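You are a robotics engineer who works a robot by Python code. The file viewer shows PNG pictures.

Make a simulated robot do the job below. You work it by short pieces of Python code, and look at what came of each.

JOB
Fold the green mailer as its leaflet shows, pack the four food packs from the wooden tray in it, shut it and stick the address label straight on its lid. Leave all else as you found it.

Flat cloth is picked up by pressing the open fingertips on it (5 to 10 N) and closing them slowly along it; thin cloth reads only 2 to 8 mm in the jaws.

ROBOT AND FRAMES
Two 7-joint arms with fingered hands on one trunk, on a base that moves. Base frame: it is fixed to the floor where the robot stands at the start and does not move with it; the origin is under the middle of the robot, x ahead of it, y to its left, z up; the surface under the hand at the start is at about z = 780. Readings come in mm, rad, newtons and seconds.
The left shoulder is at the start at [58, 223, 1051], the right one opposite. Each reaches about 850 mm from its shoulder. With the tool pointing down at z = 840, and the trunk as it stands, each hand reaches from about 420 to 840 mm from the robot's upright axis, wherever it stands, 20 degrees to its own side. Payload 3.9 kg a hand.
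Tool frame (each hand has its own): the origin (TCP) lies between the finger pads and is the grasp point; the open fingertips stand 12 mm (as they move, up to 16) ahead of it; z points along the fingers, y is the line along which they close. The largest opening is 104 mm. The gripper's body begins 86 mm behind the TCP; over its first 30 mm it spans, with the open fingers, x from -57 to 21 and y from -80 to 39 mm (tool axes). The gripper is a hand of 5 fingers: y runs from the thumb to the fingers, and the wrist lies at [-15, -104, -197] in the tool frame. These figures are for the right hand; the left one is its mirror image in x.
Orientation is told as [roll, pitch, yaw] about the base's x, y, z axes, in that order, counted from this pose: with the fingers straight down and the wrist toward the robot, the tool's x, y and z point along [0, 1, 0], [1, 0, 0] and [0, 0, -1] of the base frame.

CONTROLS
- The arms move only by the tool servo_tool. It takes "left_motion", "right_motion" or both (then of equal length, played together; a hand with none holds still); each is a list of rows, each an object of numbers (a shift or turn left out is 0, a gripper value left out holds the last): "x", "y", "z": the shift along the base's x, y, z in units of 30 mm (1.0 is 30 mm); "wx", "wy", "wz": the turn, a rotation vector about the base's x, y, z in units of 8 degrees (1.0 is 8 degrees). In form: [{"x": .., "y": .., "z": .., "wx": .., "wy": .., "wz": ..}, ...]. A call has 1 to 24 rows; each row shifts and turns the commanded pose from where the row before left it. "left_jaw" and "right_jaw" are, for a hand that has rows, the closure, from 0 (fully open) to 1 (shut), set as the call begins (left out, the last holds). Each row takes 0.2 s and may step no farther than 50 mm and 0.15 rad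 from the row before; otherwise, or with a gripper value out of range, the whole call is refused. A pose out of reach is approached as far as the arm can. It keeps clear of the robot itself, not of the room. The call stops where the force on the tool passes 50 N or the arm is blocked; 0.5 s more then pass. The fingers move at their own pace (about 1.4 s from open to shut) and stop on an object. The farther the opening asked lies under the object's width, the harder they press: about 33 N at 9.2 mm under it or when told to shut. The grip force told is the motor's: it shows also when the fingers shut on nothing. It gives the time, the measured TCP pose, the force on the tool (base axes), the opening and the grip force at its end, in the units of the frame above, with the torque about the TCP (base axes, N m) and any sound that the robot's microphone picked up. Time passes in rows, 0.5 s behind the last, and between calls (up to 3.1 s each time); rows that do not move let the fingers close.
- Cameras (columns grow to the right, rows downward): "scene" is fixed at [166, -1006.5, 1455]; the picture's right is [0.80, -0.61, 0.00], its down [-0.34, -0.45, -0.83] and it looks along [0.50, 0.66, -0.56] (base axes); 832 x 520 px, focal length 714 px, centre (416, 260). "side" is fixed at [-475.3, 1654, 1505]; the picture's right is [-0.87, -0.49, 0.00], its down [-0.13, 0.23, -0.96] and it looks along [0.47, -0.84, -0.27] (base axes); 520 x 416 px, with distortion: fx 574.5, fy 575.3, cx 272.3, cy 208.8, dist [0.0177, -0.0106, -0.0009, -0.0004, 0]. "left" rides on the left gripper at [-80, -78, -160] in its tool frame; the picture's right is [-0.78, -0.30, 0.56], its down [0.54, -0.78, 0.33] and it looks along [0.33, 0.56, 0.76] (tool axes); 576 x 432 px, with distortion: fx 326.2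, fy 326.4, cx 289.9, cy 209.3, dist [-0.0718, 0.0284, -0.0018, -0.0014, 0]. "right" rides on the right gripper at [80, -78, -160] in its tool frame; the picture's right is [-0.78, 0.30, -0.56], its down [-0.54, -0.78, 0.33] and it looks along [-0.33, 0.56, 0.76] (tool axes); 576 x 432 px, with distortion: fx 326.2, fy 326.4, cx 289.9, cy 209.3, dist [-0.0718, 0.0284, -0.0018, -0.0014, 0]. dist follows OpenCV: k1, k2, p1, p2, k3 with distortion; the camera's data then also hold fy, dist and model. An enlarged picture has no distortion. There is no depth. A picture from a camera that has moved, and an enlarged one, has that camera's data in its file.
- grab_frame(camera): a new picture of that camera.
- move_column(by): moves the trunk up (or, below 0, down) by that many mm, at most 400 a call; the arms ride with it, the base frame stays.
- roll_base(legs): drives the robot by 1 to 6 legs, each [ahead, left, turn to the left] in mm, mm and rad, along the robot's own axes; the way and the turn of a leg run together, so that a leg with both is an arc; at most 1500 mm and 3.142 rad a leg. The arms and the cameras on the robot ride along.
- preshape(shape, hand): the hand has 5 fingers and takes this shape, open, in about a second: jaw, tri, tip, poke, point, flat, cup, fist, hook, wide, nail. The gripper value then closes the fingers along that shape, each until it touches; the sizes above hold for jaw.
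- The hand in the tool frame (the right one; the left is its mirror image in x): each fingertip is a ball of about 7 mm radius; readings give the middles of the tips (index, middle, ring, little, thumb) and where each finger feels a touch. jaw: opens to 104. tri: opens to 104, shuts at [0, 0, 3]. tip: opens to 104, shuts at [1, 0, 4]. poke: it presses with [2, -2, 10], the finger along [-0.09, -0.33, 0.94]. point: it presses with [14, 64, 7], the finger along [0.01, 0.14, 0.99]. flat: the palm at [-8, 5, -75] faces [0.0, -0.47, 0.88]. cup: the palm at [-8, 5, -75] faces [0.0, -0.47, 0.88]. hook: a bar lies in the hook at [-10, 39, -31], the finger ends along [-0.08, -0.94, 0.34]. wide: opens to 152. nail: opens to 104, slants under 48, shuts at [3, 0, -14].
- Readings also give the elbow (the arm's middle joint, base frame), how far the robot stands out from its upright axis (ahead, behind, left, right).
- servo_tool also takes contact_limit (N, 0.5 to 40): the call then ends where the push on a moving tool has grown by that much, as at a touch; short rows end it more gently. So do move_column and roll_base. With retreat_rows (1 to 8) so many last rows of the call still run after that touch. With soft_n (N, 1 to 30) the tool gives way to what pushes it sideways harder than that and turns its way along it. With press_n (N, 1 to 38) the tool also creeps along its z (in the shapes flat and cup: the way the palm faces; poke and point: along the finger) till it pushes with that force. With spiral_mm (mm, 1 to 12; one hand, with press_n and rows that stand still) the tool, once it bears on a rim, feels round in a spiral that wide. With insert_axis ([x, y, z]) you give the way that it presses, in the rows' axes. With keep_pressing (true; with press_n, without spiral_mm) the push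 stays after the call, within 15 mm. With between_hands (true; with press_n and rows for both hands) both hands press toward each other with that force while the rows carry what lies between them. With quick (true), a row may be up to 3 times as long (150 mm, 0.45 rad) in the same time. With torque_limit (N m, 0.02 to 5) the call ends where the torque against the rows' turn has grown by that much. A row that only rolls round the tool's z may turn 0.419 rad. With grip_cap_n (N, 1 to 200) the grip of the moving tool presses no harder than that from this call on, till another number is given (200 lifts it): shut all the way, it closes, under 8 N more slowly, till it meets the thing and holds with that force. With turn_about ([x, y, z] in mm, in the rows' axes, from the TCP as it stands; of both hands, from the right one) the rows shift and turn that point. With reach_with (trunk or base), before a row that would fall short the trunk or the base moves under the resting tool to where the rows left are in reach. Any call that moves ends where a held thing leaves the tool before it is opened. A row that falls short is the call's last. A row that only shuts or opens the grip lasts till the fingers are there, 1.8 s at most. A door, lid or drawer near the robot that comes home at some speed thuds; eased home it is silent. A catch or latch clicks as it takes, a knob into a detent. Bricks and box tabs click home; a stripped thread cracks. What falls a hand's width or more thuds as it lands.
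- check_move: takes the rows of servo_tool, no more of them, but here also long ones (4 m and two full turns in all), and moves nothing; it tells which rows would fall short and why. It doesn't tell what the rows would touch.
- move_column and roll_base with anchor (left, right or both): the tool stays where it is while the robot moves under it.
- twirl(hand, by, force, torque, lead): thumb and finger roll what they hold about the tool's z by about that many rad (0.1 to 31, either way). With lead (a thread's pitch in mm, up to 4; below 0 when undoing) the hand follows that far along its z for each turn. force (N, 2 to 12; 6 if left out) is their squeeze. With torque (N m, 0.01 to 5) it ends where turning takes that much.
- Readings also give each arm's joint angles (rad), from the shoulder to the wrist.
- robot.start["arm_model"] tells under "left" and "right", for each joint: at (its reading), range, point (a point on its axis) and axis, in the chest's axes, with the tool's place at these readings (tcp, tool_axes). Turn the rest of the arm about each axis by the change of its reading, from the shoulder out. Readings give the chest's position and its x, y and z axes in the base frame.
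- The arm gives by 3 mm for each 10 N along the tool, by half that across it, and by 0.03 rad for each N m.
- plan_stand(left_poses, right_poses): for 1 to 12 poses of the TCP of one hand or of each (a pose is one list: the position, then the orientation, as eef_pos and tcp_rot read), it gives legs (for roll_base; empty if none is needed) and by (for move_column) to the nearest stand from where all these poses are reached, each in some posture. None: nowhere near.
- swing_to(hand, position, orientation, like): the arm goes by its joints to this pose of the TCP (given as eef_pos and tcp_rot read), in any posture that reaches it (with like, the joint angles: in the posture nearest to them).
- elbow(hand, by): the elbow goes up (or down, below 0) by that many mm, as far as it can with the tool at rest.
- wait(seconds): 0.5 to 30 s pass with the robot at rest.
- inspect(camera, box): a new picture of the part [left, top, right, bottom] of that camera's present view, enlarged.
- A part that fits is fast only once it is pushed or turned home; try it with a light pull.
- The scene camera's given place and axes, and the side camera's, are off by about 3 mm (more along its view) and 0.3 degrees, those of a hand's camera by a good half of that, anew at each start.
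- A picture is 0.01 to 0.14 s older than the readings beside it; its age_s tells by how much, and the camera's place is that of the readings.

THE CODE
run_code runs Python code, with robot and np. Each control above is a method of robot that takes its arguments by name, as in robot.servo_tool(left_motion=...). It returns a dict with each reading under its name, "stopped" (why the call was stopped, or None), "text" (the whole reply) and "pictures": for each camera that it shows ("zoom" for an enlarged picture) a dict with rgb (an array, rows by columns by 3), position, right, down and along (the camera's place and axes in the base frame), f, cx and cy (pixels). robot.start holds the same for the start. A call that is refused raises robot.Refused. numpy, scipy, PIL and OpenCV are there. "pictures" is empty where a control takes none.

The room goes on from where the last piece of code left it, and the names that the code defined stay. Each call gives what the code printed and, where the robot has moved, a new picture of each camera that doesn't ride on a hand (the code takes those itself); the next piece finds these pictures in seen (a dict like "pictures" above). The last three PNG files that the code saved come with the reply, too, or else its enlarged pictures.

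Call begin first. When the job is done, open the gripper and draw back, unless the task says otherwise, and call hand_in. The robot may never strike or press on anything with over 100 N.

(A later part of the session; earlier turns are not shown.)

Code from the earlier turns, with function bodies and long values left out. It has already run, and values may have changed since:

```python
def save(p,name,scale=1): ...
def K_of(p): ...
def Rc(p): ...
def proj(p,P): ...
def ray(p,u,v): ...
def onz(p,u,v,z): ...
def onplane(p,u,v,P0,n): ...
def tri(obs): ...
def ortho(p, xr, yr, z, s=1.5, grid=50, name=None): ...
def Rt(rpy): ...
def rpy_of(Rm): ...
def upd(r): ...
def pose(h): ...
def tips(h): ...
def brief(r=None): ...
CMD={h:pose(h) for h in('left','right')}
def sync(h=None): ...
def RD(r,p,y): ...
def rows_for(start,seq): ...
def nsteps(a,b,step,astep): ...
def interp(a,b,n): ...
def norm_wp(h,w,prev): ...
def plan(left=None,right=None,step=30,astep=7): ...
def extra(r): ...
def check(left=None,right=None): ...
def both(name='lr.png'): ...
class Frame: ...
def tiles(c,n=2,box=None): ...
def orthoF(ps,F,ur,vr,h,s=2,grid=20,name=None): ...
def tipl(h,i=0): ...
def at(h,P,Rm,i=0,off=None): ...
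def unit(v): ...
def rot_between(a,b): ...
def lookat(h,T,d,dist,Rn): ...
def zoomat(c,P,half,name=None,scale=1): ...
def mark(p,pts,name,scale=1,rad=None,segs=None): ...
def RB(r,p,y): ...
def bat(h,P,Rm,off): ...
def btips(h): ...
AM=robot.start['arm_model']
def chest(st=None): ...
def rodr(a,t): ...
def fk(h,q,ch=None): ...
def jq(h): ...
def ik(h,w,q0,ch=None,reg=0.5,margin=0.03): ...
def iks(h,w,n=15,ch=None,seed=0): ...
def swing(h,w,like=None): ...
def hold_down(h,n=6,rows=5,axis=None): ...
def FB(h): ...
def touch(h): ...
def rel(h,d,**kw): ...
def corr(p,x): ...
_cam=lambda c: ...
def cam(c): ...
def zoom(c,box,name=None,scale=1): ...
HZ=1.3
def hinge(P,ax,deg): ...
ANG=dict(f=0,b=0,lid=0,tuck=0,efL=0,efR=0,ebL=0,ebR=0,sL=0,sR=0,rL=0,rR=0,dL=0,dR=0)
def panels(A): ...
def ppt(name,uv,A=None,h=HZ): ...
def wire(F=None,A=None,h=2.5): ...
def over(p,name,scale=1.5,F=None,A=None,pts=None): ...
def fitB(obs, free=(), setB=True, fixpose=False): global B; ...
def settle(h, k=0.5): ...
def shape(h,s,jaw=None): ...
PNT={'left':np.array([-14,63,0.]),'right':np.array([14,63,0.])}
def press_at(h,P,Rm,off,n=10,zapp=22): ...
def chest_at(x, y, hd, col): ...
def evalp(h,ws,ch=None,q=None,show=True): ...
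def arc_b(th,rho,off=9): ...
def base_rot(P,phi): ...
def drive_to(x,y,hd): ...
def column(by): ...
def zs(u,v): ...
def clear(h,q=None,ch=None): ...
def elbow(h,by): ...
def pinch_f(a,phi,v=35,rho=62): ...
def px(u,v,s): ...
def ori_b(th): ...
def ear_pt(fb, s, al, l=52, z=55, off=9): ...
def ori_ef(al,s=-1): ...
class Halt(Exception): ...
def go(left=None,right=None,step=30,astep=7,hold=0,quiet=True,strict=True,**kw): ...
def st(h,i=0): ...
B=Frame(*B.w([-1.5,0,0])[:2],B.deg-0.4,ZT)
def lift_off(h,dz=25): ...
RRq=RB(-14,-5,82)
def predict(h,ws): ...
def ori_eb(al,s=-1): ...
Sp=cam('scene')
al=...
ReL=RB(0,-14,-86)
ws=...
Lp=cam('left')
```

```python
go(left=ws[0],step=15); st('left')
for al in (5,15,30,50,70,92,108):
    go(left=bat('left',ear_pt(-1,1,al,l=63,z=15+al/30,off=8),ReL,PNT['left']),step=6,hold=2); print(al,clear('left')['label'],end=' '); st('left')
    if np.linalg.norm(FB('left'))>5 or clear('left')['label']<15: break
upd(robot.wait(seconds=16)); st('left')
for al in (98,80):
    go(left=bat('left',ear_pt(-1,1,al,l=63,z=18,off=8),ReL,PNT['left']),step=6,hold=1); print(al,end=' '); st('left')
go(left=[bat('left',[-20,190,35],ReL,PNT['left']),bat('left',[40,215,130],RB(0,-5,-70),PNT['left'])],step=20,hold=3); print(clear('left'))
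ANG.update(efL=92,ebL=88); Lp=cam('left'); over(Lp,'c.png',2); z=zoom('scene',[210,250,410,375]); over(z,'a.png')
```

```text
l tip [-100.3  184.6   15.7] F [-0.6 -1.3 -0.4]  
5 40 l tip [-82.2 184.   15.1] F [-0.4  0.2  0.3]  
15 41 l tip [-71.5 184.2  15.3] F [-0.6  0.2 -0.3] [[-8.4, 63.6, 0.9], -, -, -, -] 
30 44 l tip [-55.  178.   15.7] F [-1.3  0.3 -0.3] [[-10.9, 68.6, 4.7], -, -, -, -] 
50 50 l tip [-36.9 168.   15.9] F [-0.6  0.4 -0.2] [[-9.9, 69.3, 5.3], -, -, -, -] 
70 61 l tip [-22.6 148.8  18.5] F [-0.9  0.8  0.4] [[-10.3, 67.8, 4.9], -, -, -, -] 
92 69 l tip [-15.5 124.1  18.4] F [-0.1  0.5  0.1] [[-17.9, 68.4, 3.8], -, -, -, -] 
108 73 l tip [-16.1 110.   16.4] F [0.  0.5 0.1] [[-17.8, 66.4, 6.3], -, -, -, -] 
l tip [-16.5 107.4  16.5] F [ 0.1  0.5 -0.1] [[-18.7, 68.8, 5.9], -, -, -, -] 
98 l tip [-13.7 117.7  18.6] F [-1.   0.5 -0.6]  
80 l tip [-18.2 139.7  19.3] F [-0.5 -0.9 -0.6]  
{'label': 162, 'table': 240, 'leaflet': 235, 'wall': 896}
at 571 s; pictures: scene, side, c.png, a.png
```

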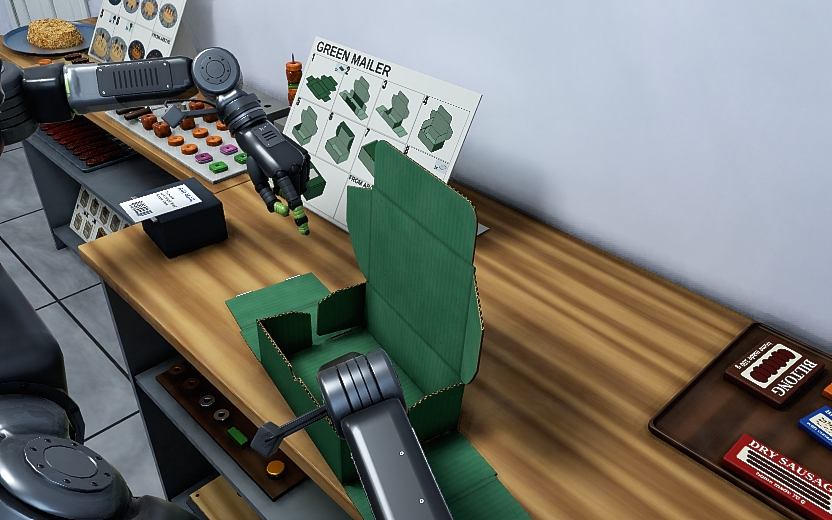

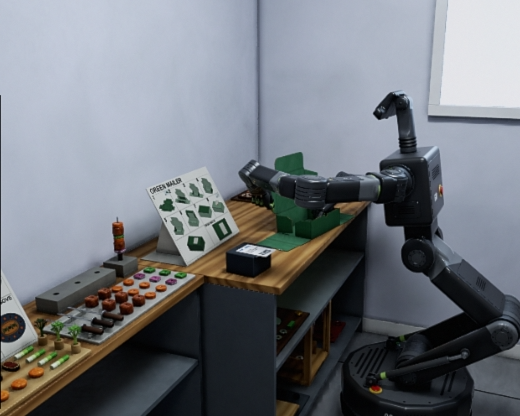

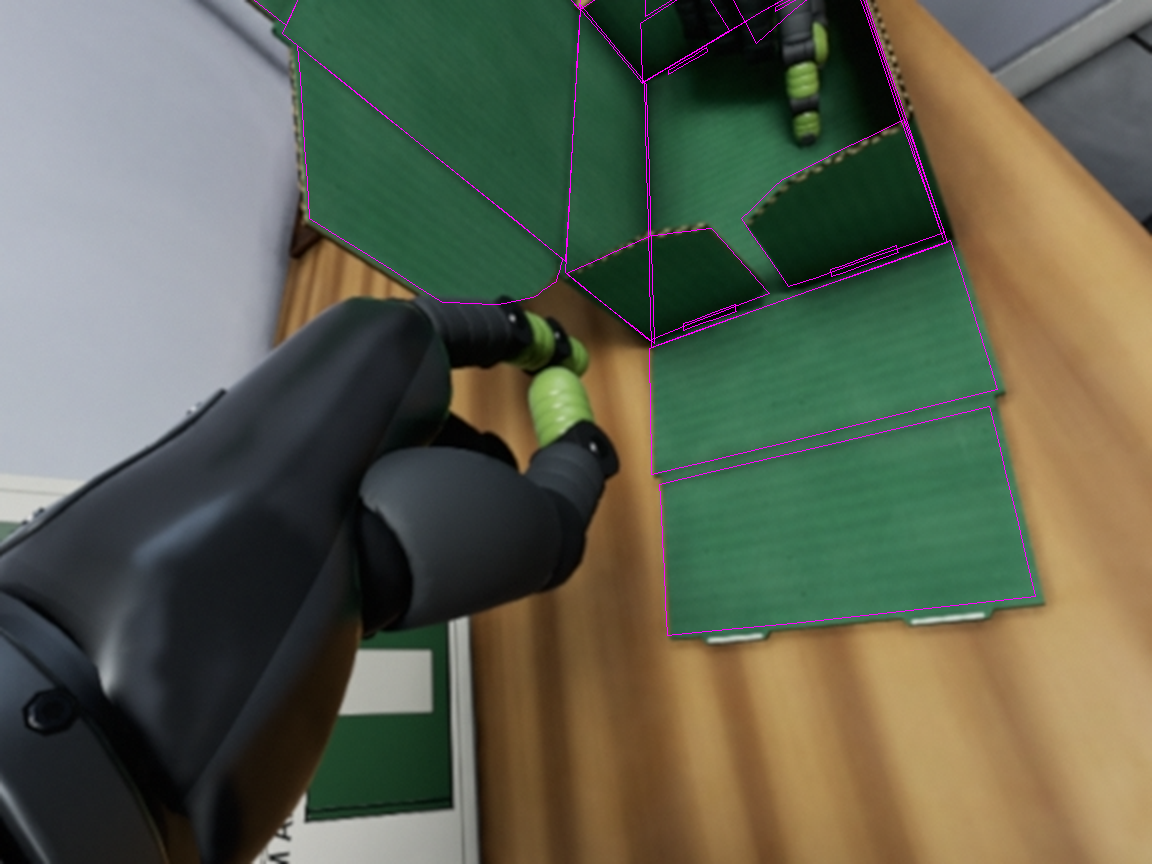

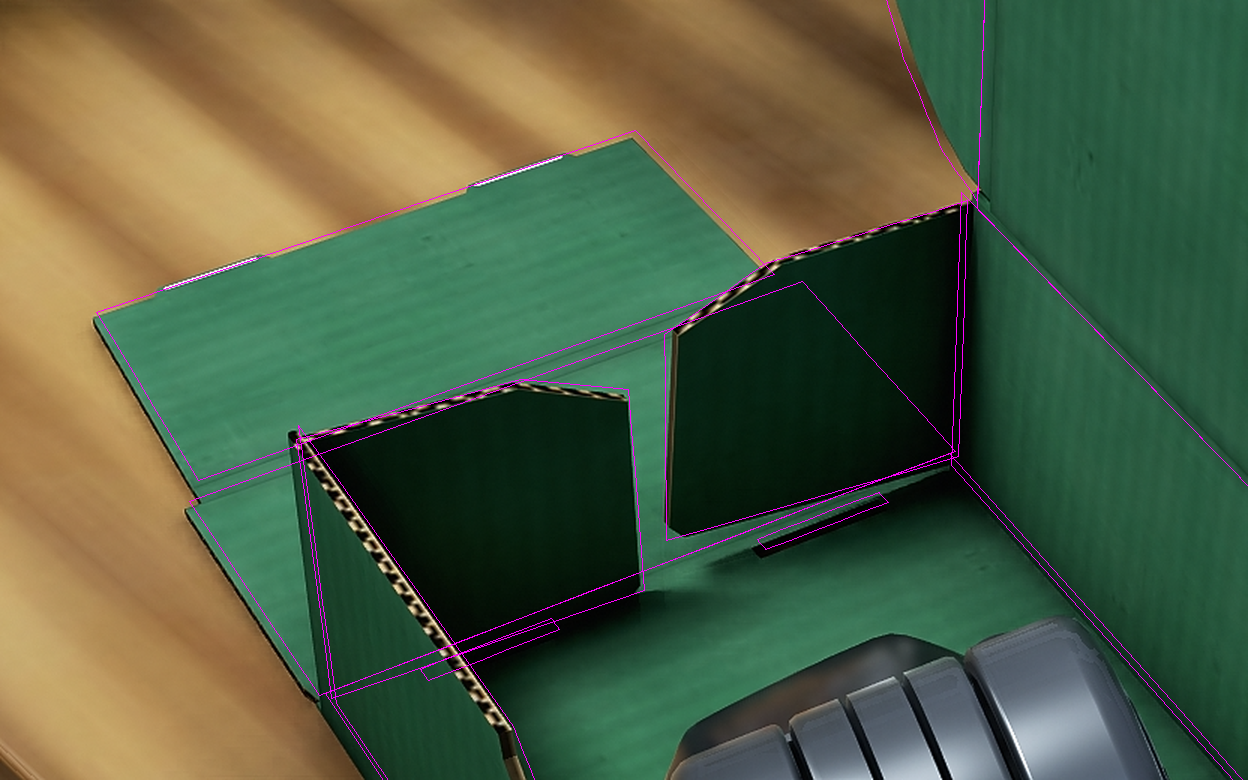

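```python
lift_off('right',28)
go(right=[bat('right',[-28,10,125],CMD['right'][1],PNT['right']),bat('right',[-36,-120,130],RB(-8,3,85),PNT['right'])],step=20)
RLq=RB(14,-3,-82)
go(left=[bat('left',[-30,200,135],RLq,PNT['left']),bat('left',[-28,16,125],RLq,PNT['left'])])
press_at('left',[-28,16],RLq,PNT['left'],16,zapp=25); print(clear('left'))
Rp=cam('right'); over(Rp,'c.png',2); z=zoom('scene',[300,370,540,520]); over(z,'a.png')
ws=[bat('right',ear_pt(-1,-1,111,l=48,z=110,off=-20),RB(-8,3,85),PNT['right']),bat('right',ear_pt(-1,-1,111,l=48,z=60,off=-20),RB(-8,3,85),PNT['right']),bat('right',ear_pt(-1,-1,85,l=48,z=60,off=-9),RB(-8,3,85),PNT['right'])]
print(check(right=ws))
```

```text
hold left [-28.9  16.6   9.5] [-0.63, 4.74, 12.25] left_mean force: [-0.63, 4.74, 12.25] | left_still pressing with: 16 | left_touch: [[-17.8, 69.4, 4.3], -, -, -, -] | right_mean force: [0.14, 0.06, 0.04]
{'label': 124, 'table': 130, 'leaflet': 278, 'wall': 829}
every row is in reach
right fingertips at the last pose, as now bent (base frame): [[472.0, -533.0, 840.0], [476.0, -601.0, 903.0], [490.0, -606.0, 911.0], [501.0, -608.0, 917.0], [459.0, -561.0, 868.0]]
at 584 s; pictures: scene, side, c.png, a.png
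```

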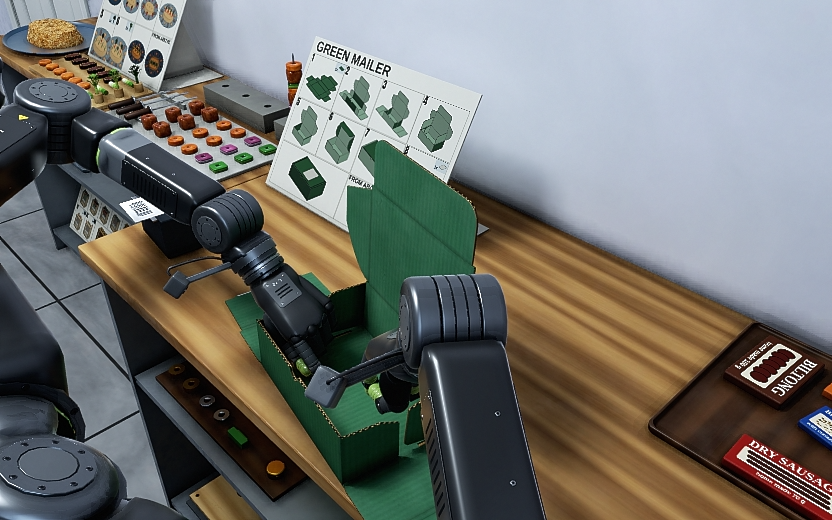

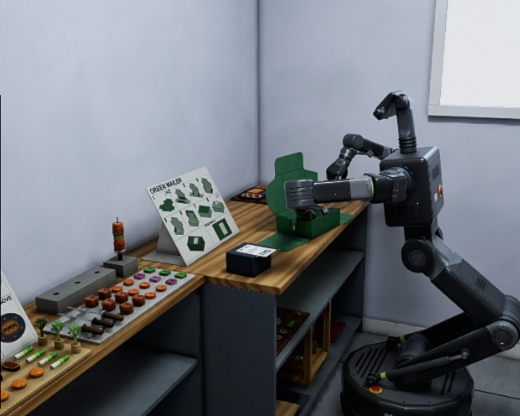

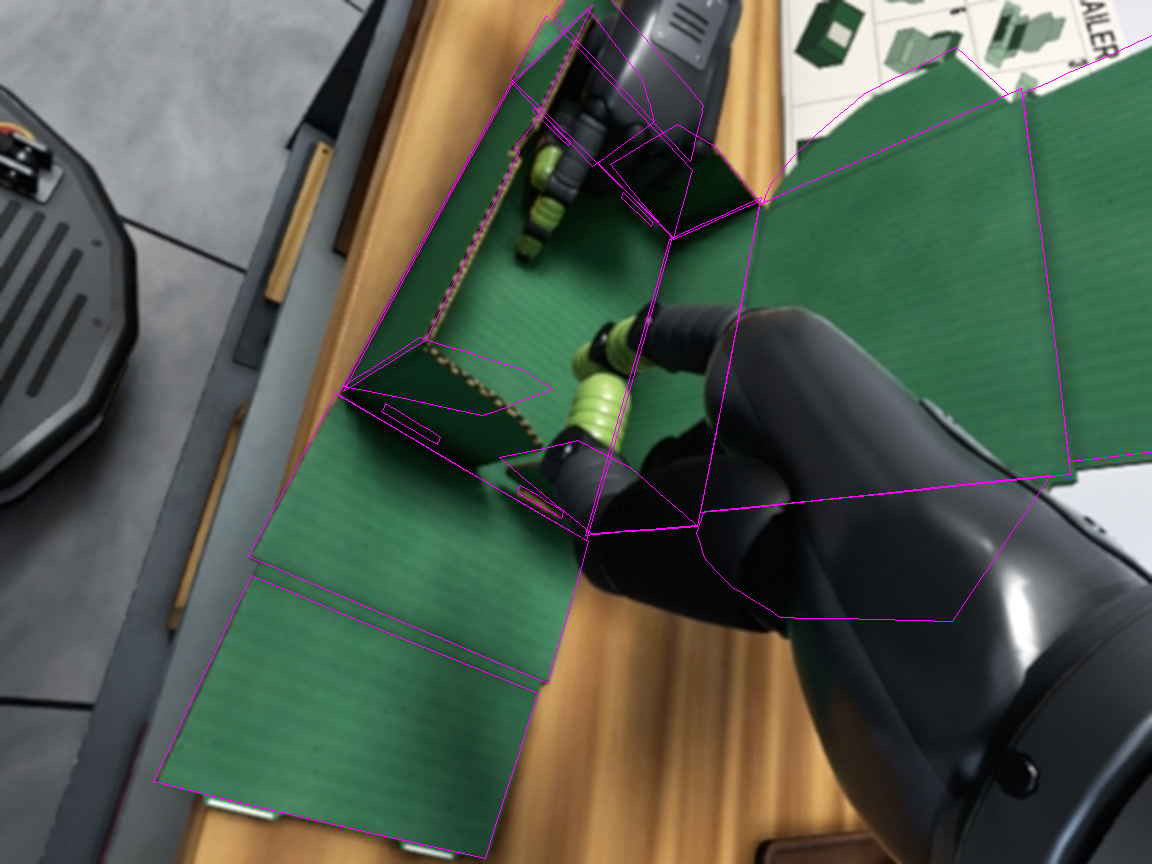

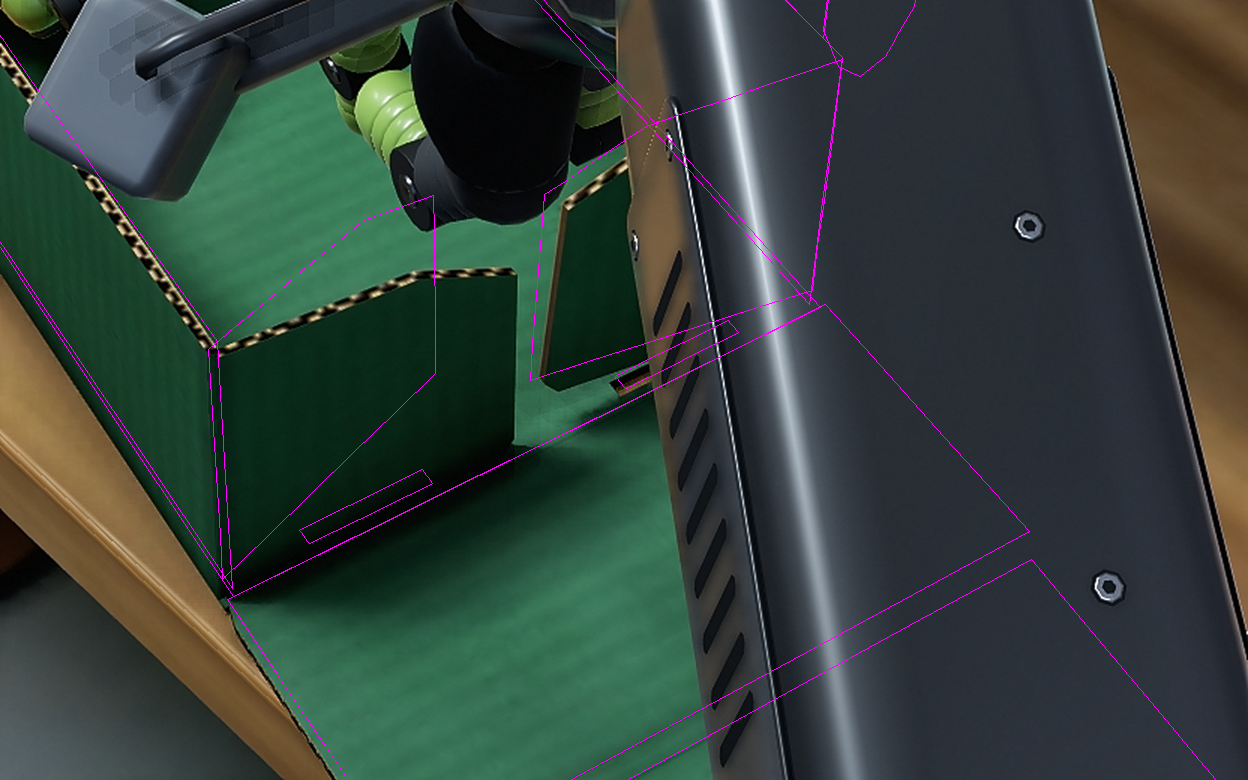

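```python
ANG.update(efR=90,ebR=94,f=91.5)
go(right=bat('right',[-40,-260,150],RB(0,-10,80),PNT['right']))
shape('right','nail',0.54); THN=tipl('right',4)
Rs=RB(0,-32,72)
ws=[bat('right',[-80,-315,70],Rs,THN),bat('right',[-82,-312,-13],Rs,THN),bat('right',[-67,-272,-13],Rs,THN)]
print(check(right=ws)); predict('right',ws)
print([B.l(P) for P in ([378.2,-224.6,780],[468.2,-941.2,780])])
go(right=ws[0]); Rp=cam('right'); orthoF(Rp,B,(-130,60),(-340,-150),1,s=4,grid=10,name='a.png')
```

```text
right nail 47.6 [[1.5, 31.5, -13.9], [-9.0, -4.0, -47.0], [-24.8, -7.3, -54.3], [-36.3, -7.6, -61.6], [0.4, -31.4, -15.4]]
every row is in reach
right fingertips at the last pose, as now bent (base frame): [[442.0, -635.0, 799.0], [433.0, -683.0, 808.0], [445.0, -695.0, 813.0], [453.0, -704.0, 819.0], [422.0, -684.0, 767.0]]
   r err 0.0 marg 0.03 elb [  89. -964. 1074.] wr [ 359. -879.  965.] {'label': 687, 'table': 937, 'leaflet': 708, 'wall': 127}
   r err 0.0 marg 0.03 elb [ 110. -966. 1033.] wr [ 357. -876.  882.] {'label': 687, 'table': 937, 'leaflet': 691, 'wall': 123}
   r err 4.4 marg 0.03 elb [ 141. -967. 1031.] wr [ 373. -838.  886.] {'label': 687, 'table': 937, 'leaflet': 651, 'wall': 118}
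[array([-150.7,  183.7,    0.5]), array([   0.4, -522.6,    0.5])]
at 590 s; pictures: scene, side, a.png
```

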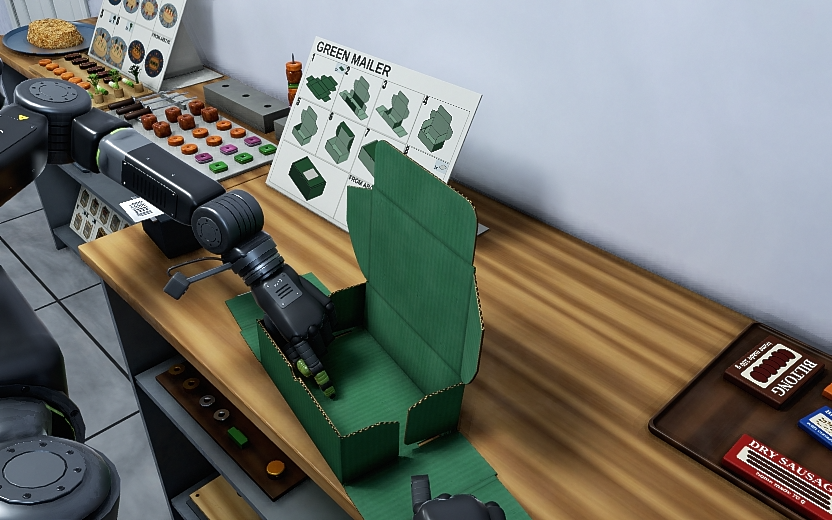

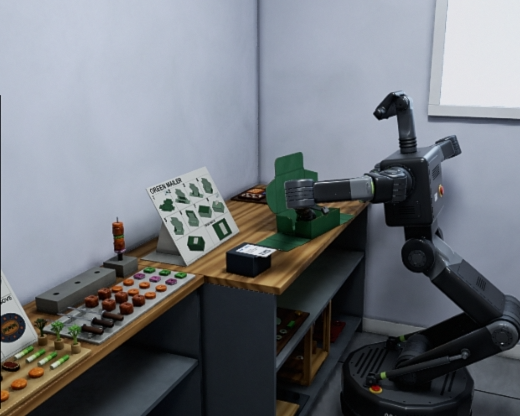

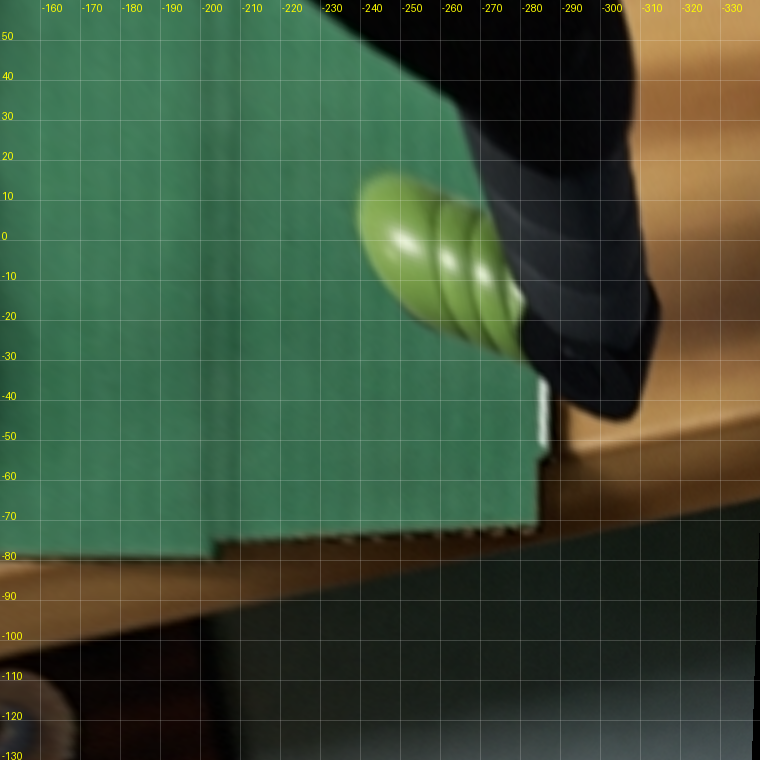

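```python
def arc_s(s,th,rho,off=8.5,u=0):
    t=np.radians(th); return np.array([u,s*(123.5+rho*np.cos(t)+off*np.sin(t)),HZ+rho*np.sin(t)-off*np.cos(t)])
go(right=bat('right',[-84,-312,20],Rs,THN),step=15)
go(right=ws[1],step=6,contact_limit=3); st('right',4)
go(right=bat('right',[-68,-272,-12],Rs,THN),step=5,contact_limit=3); st('right',4)
go(right=bat('right',[-67,-272,14],Rs,THN),step=5,hold=1); st('right',4)
zoomat('right',B.w([-60,-270,20]),140,'a.png',1.5)
Rs2=RB(0,-28,88)
go(right=bat('right',arc_s(-1,12,146,u=-58),Rs,THN),step=5,hold=1); st('right',4)
go(right=bat('right',arc_s(-1,18,146,u=-22),Rs2,THN),step=6,hold=2); st('right',4)
ANG.update(sR=14,rR=8)
Rp=cam('right'); over(Rp,'c.png',2)
```

```text
r tip [ -82.1 -310.8  -13.2] F [ 0.1 -1.3  0.4]  
r tip [ -68.7 -270.7  -13.3] F [ 0.1 -0.4  0.5]  
r tip [ -68.4 -271.9   11. ] F [-0.4  0.6  0.5] [-, -, -, -, [0.9, -26.9, -19.9]] 
r tip [ -60.6 -268.2   21.9] F [-0.3 -0.9  0. ] [-, -, -, -, [1.6, -26.6, -18.9]] 
r tip [ -22.5 -264.6   35.2] F [-0.4 -0.  -0.6] [-, -, -, -, [1.2, -26.6, -18.4]]
at 600 s; pictures: scene, side, a.png, c.png
```

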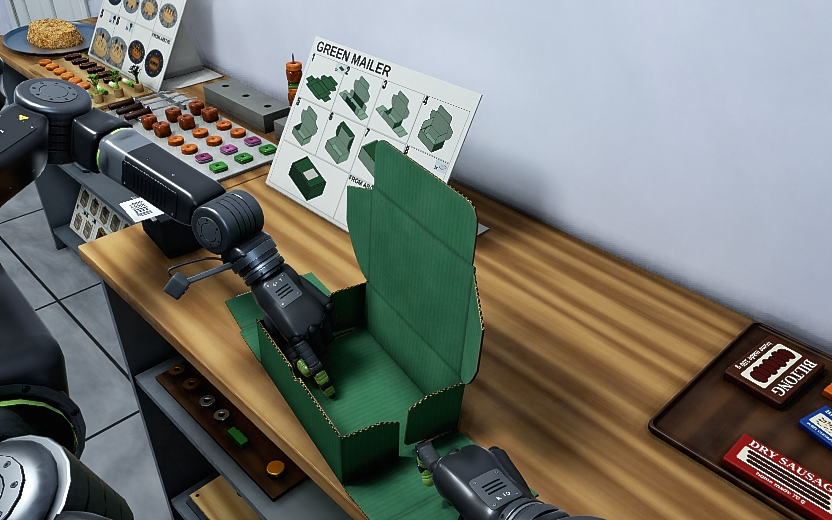

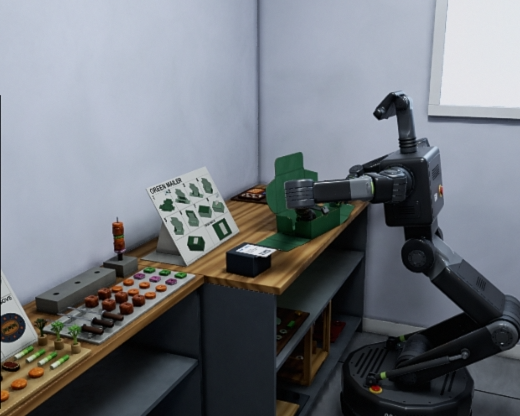

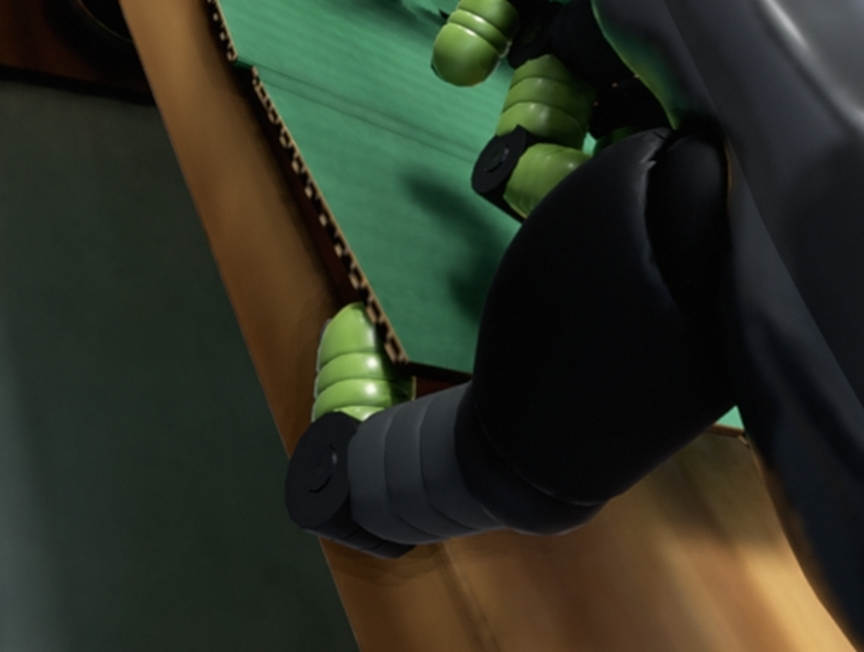

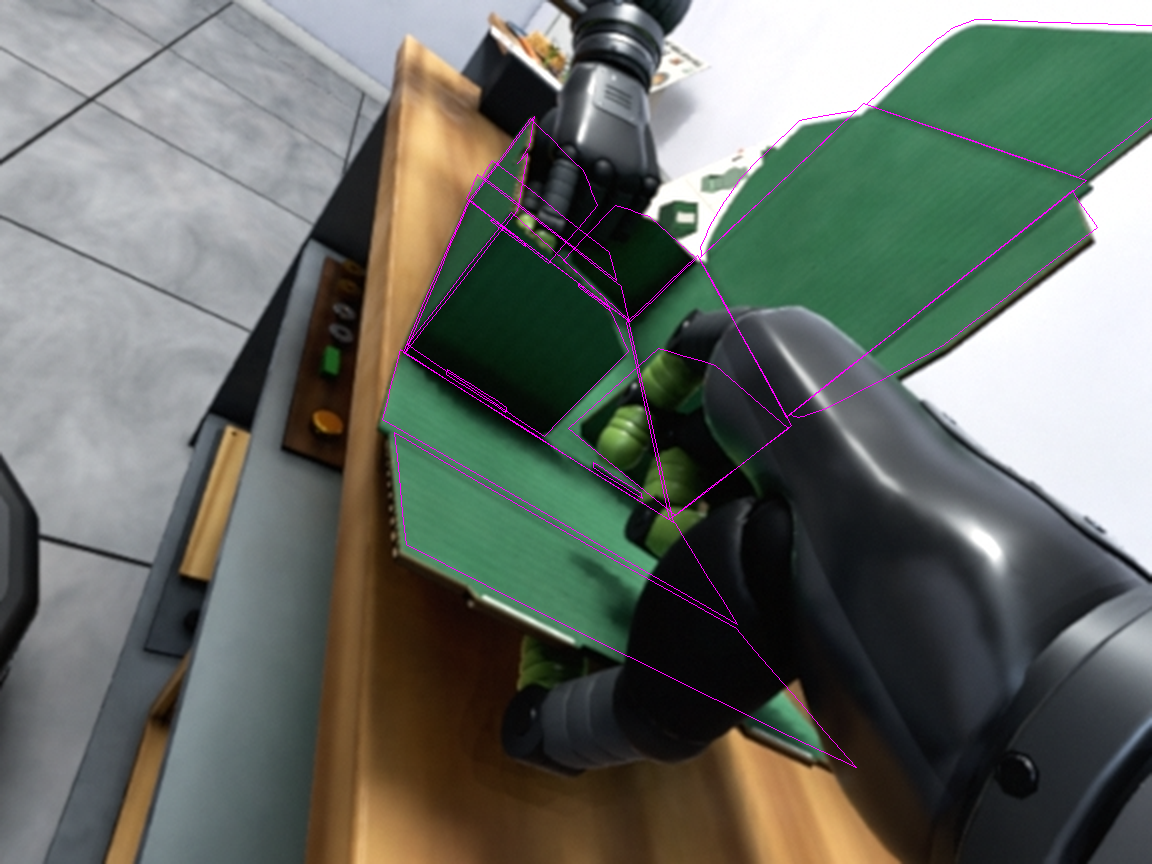

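```python
for th in (30,45,60,75,88,98):
    go(right=bat('right',arc_s(-1,th,146,u=-20),RB(0,np.interp(th,[20,100],[-28,-18]),88),THN),step=8,hold=2); print(th,end=' '); st('right',4)
    if np.linalg.norm(FB('right'))>5: break
ANG.update(sR=88,rR=18)
Rp=cam('right'); over(Rp,'c.png',2); over(zoom('scene',[280,320,600,520]),'a.png'); Lp=cam('left'); over(Lp,'b.png',2)
```

```text
30 r tip [ -22.1 -253.4   63.6] F [-0.4 -0.1 -0.6] [-, -, -, -, [0.6, -24.3, -16.9]] 
45 r tip [ -20.1 -233.5   96. ] F [-0.2 -0.5 -1.3] [-, -, -, -, [1.1, -25.9, -16.0]] 
60 r tip [ -21.1 -203.8  123. ] F [ 0.6 -0.6 -1.1] [-, -, -, -, [1.0, -25.2, -13.7]] 
75 r tip [ -20.  -170.2  138.7] F [-0.3 -3.1 -1.2] [-, -, -, -, [1.0, -26.5, -10.7]] 
88 r tip [ -21.  -137.4  147.3] F [-0.2 -2.4 -0.7] [-, -, -, -, [-2.3, -25.3, -5.8]] 
98 r tip [ -19.7 -113.8  143.8] F [ 0.1 -4.1  0.2] [-, -, -, -, [-1.5, -27.0, -6.3]]
at 610 s; pictures: scene, side, c.png, a.png, b.png
```

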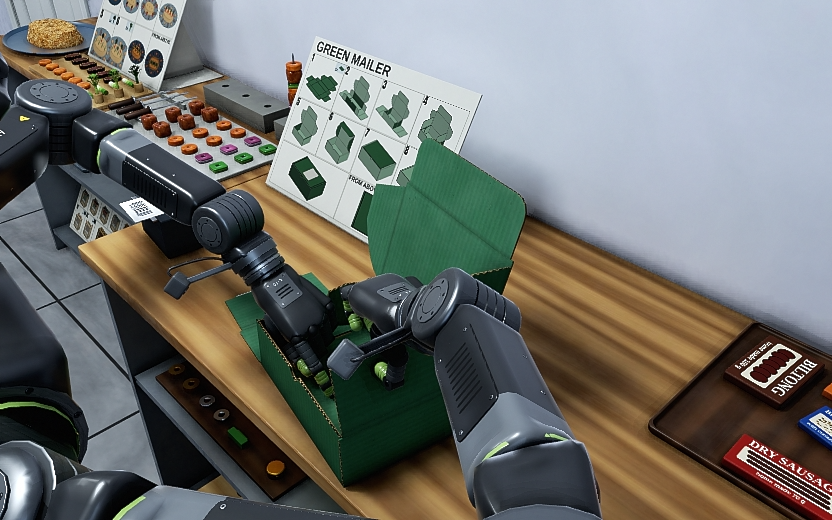

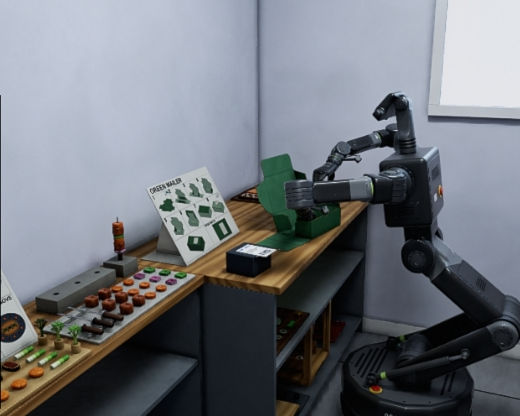

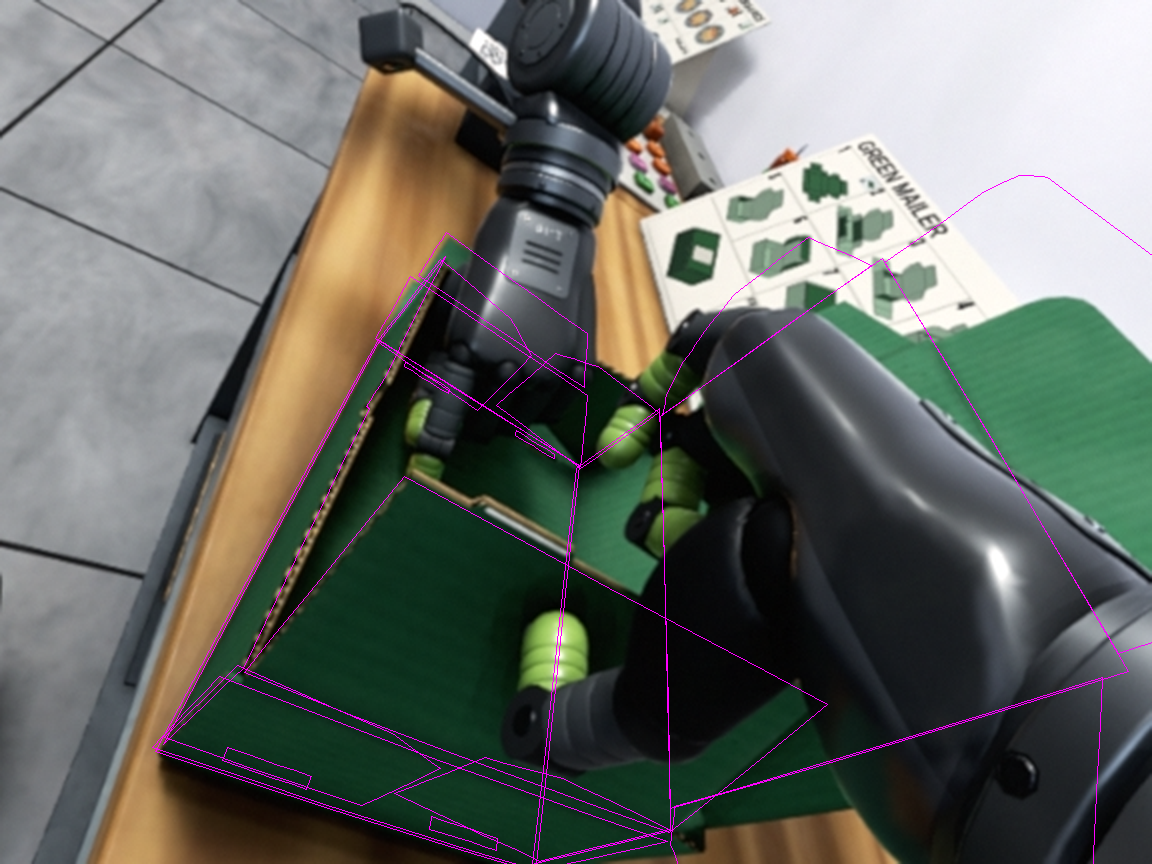

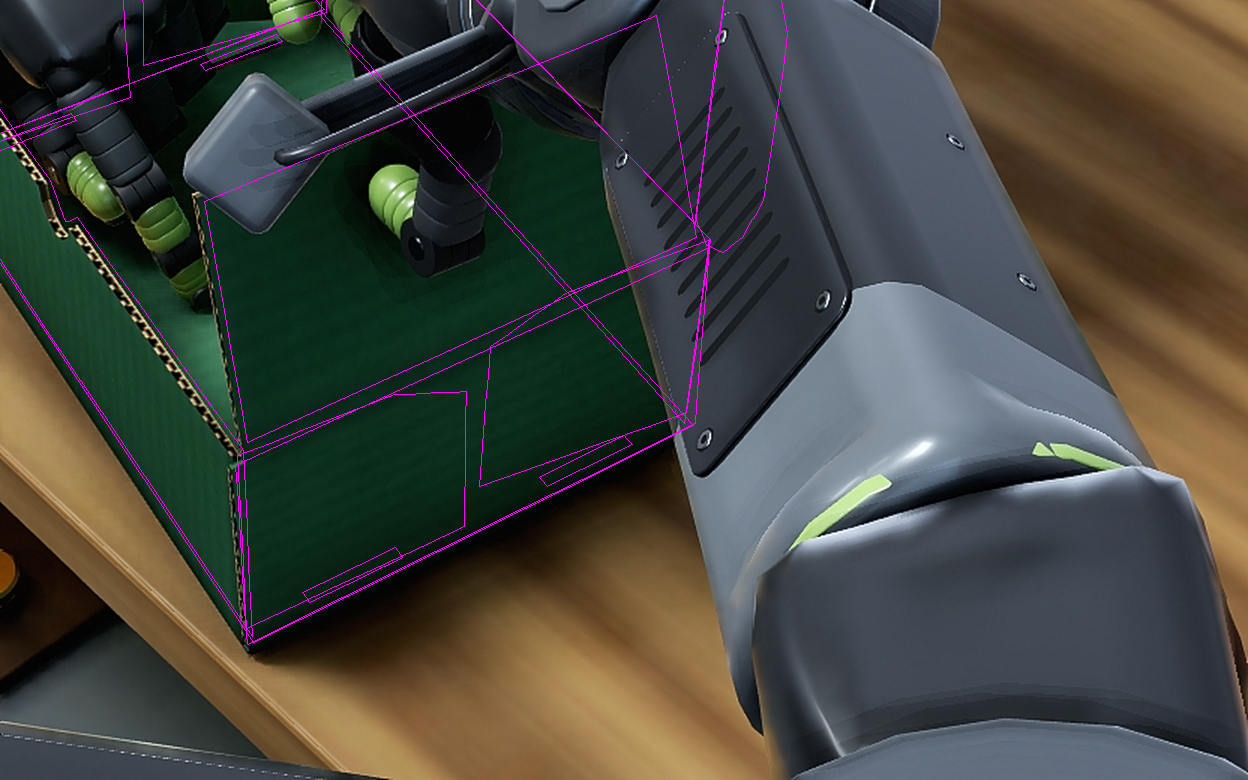

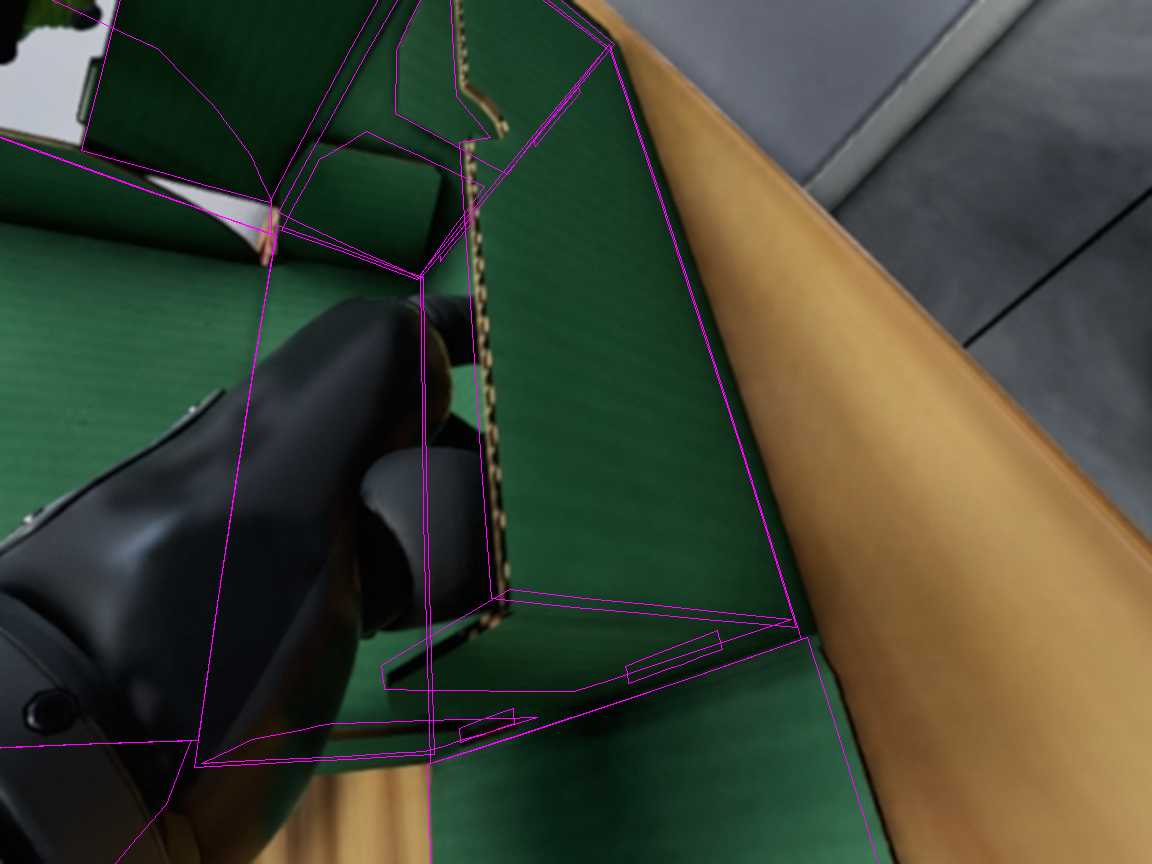

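```python
zoom('side',[250,140,370,250],'a.png',2)
zoom('scene',[340,120,580,380],'b.png',1.8)
zoom('left',[0,0,260,195],'c.png',2)
```

```text
at 610 s; pictures: a.png, b.png, c.png
```

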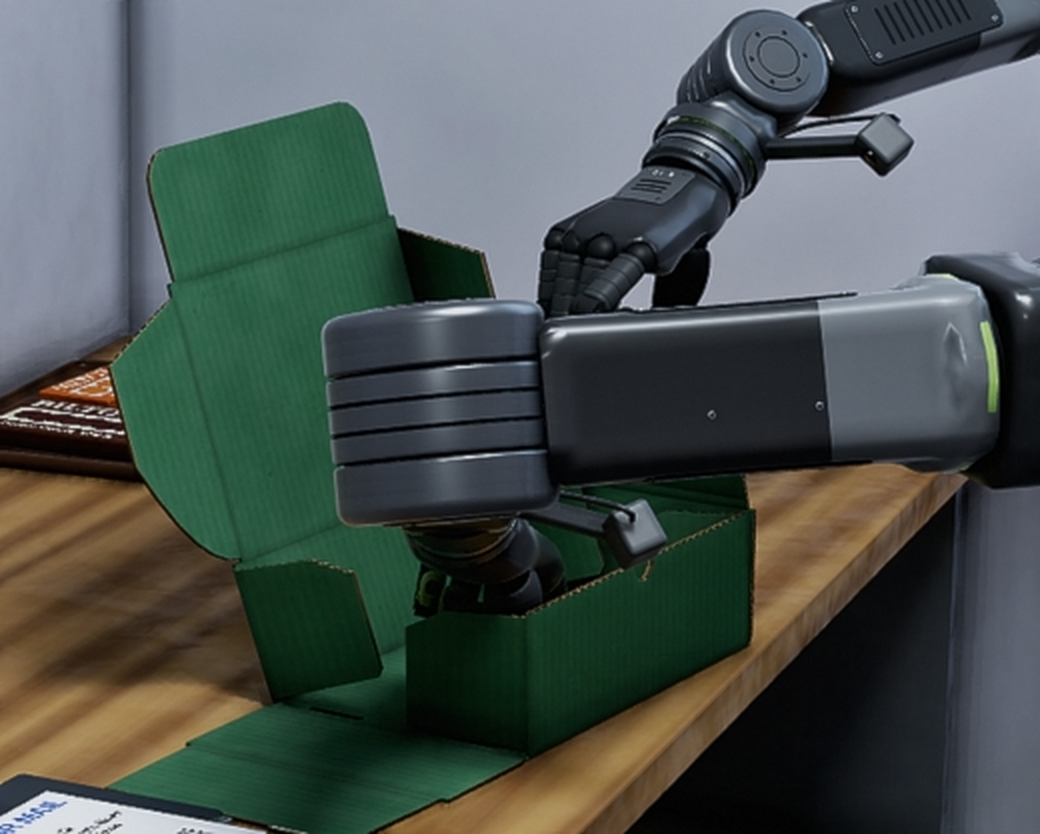

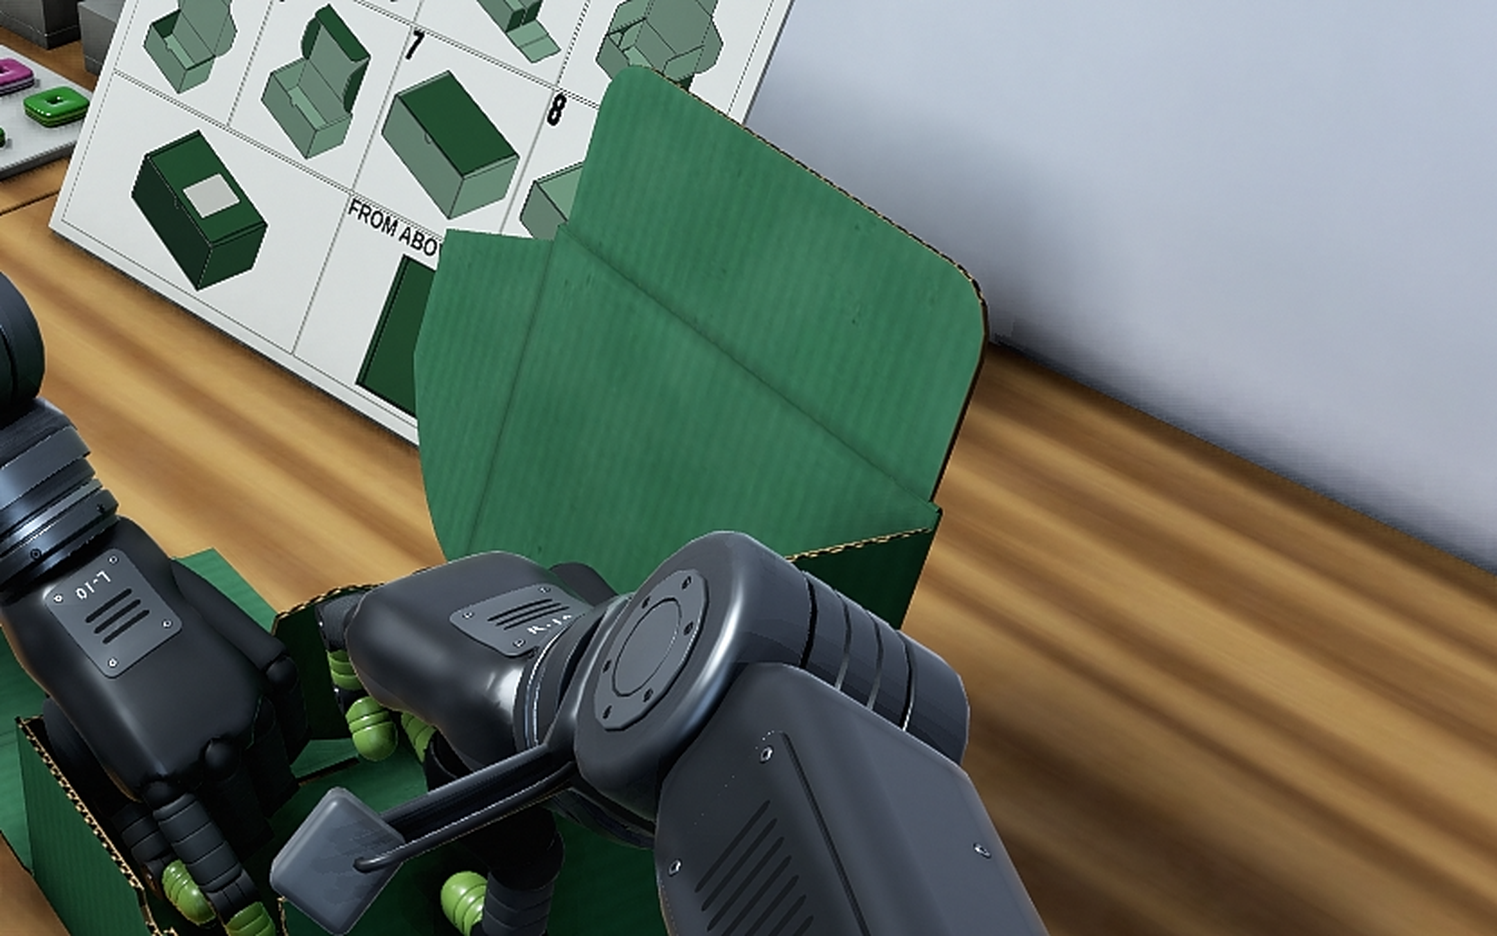

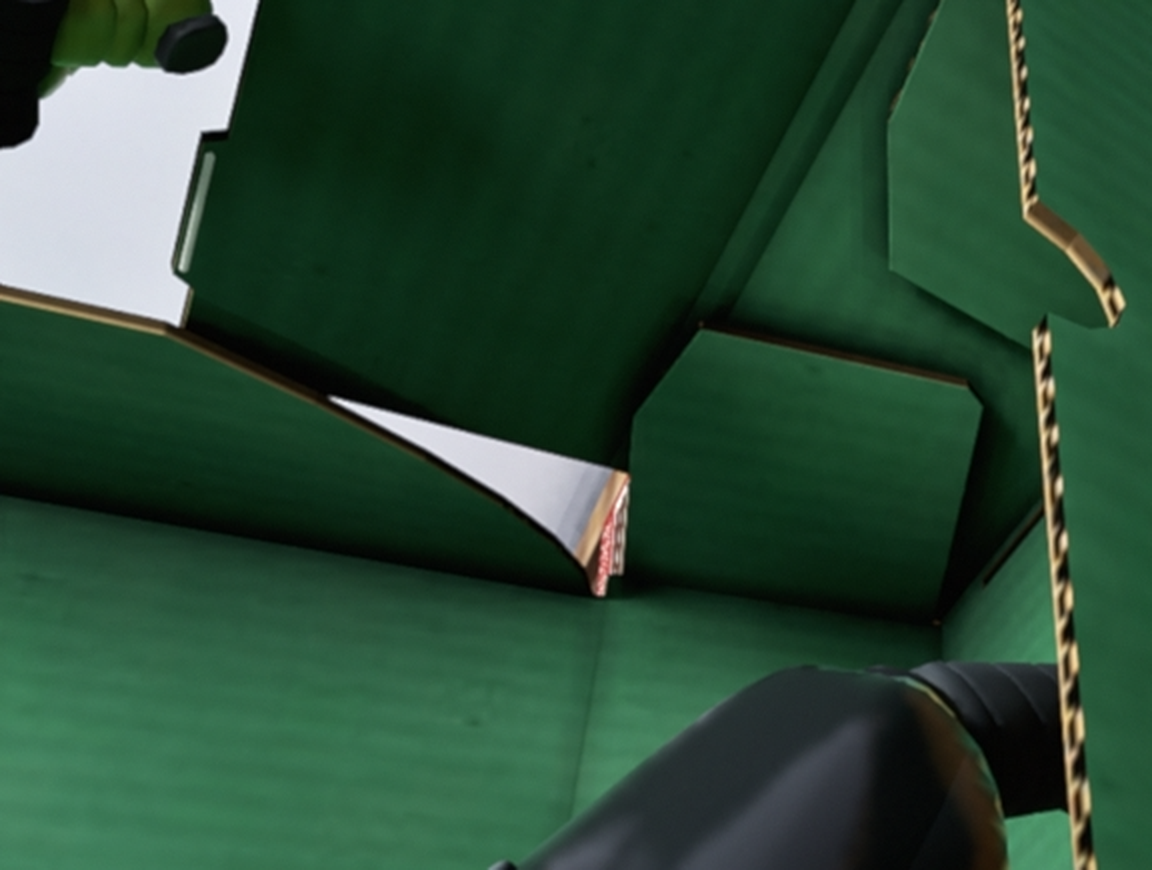

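```python
go(right=[bat('right',arc_s(-1,th,146,u=-20),RB(0,-20,88),THN) for th in (88,75,60,50)],step=12); st('right',4)
go(right=[bat('right',[-25,-262,128],RB(0,-20,88),THN),bat('right',[-25,-275,190],RB(0,-10,80),THN)],step=12,hold=2); st('right',4)
upd(robot.wait(seconds=3))
ANG.update(sR=58,rR=0,b=84,dR=65)
Rp=cam('right'); over(Rp,'c.png',2); Sp=cam('scene'); over(Sp,'a.png'); over(zoom('side',[240,140,380,260]),'b.png',2)
```

```text
r tip [ -20.8 -224.5  104.7] F [1.  0.2 0.2]  
r tip [ -25.2 -277.8  187.9] F [-0.2  0.   0.2]
at 619 s; pictures: scene, side, c.png, a.png, b.png
```

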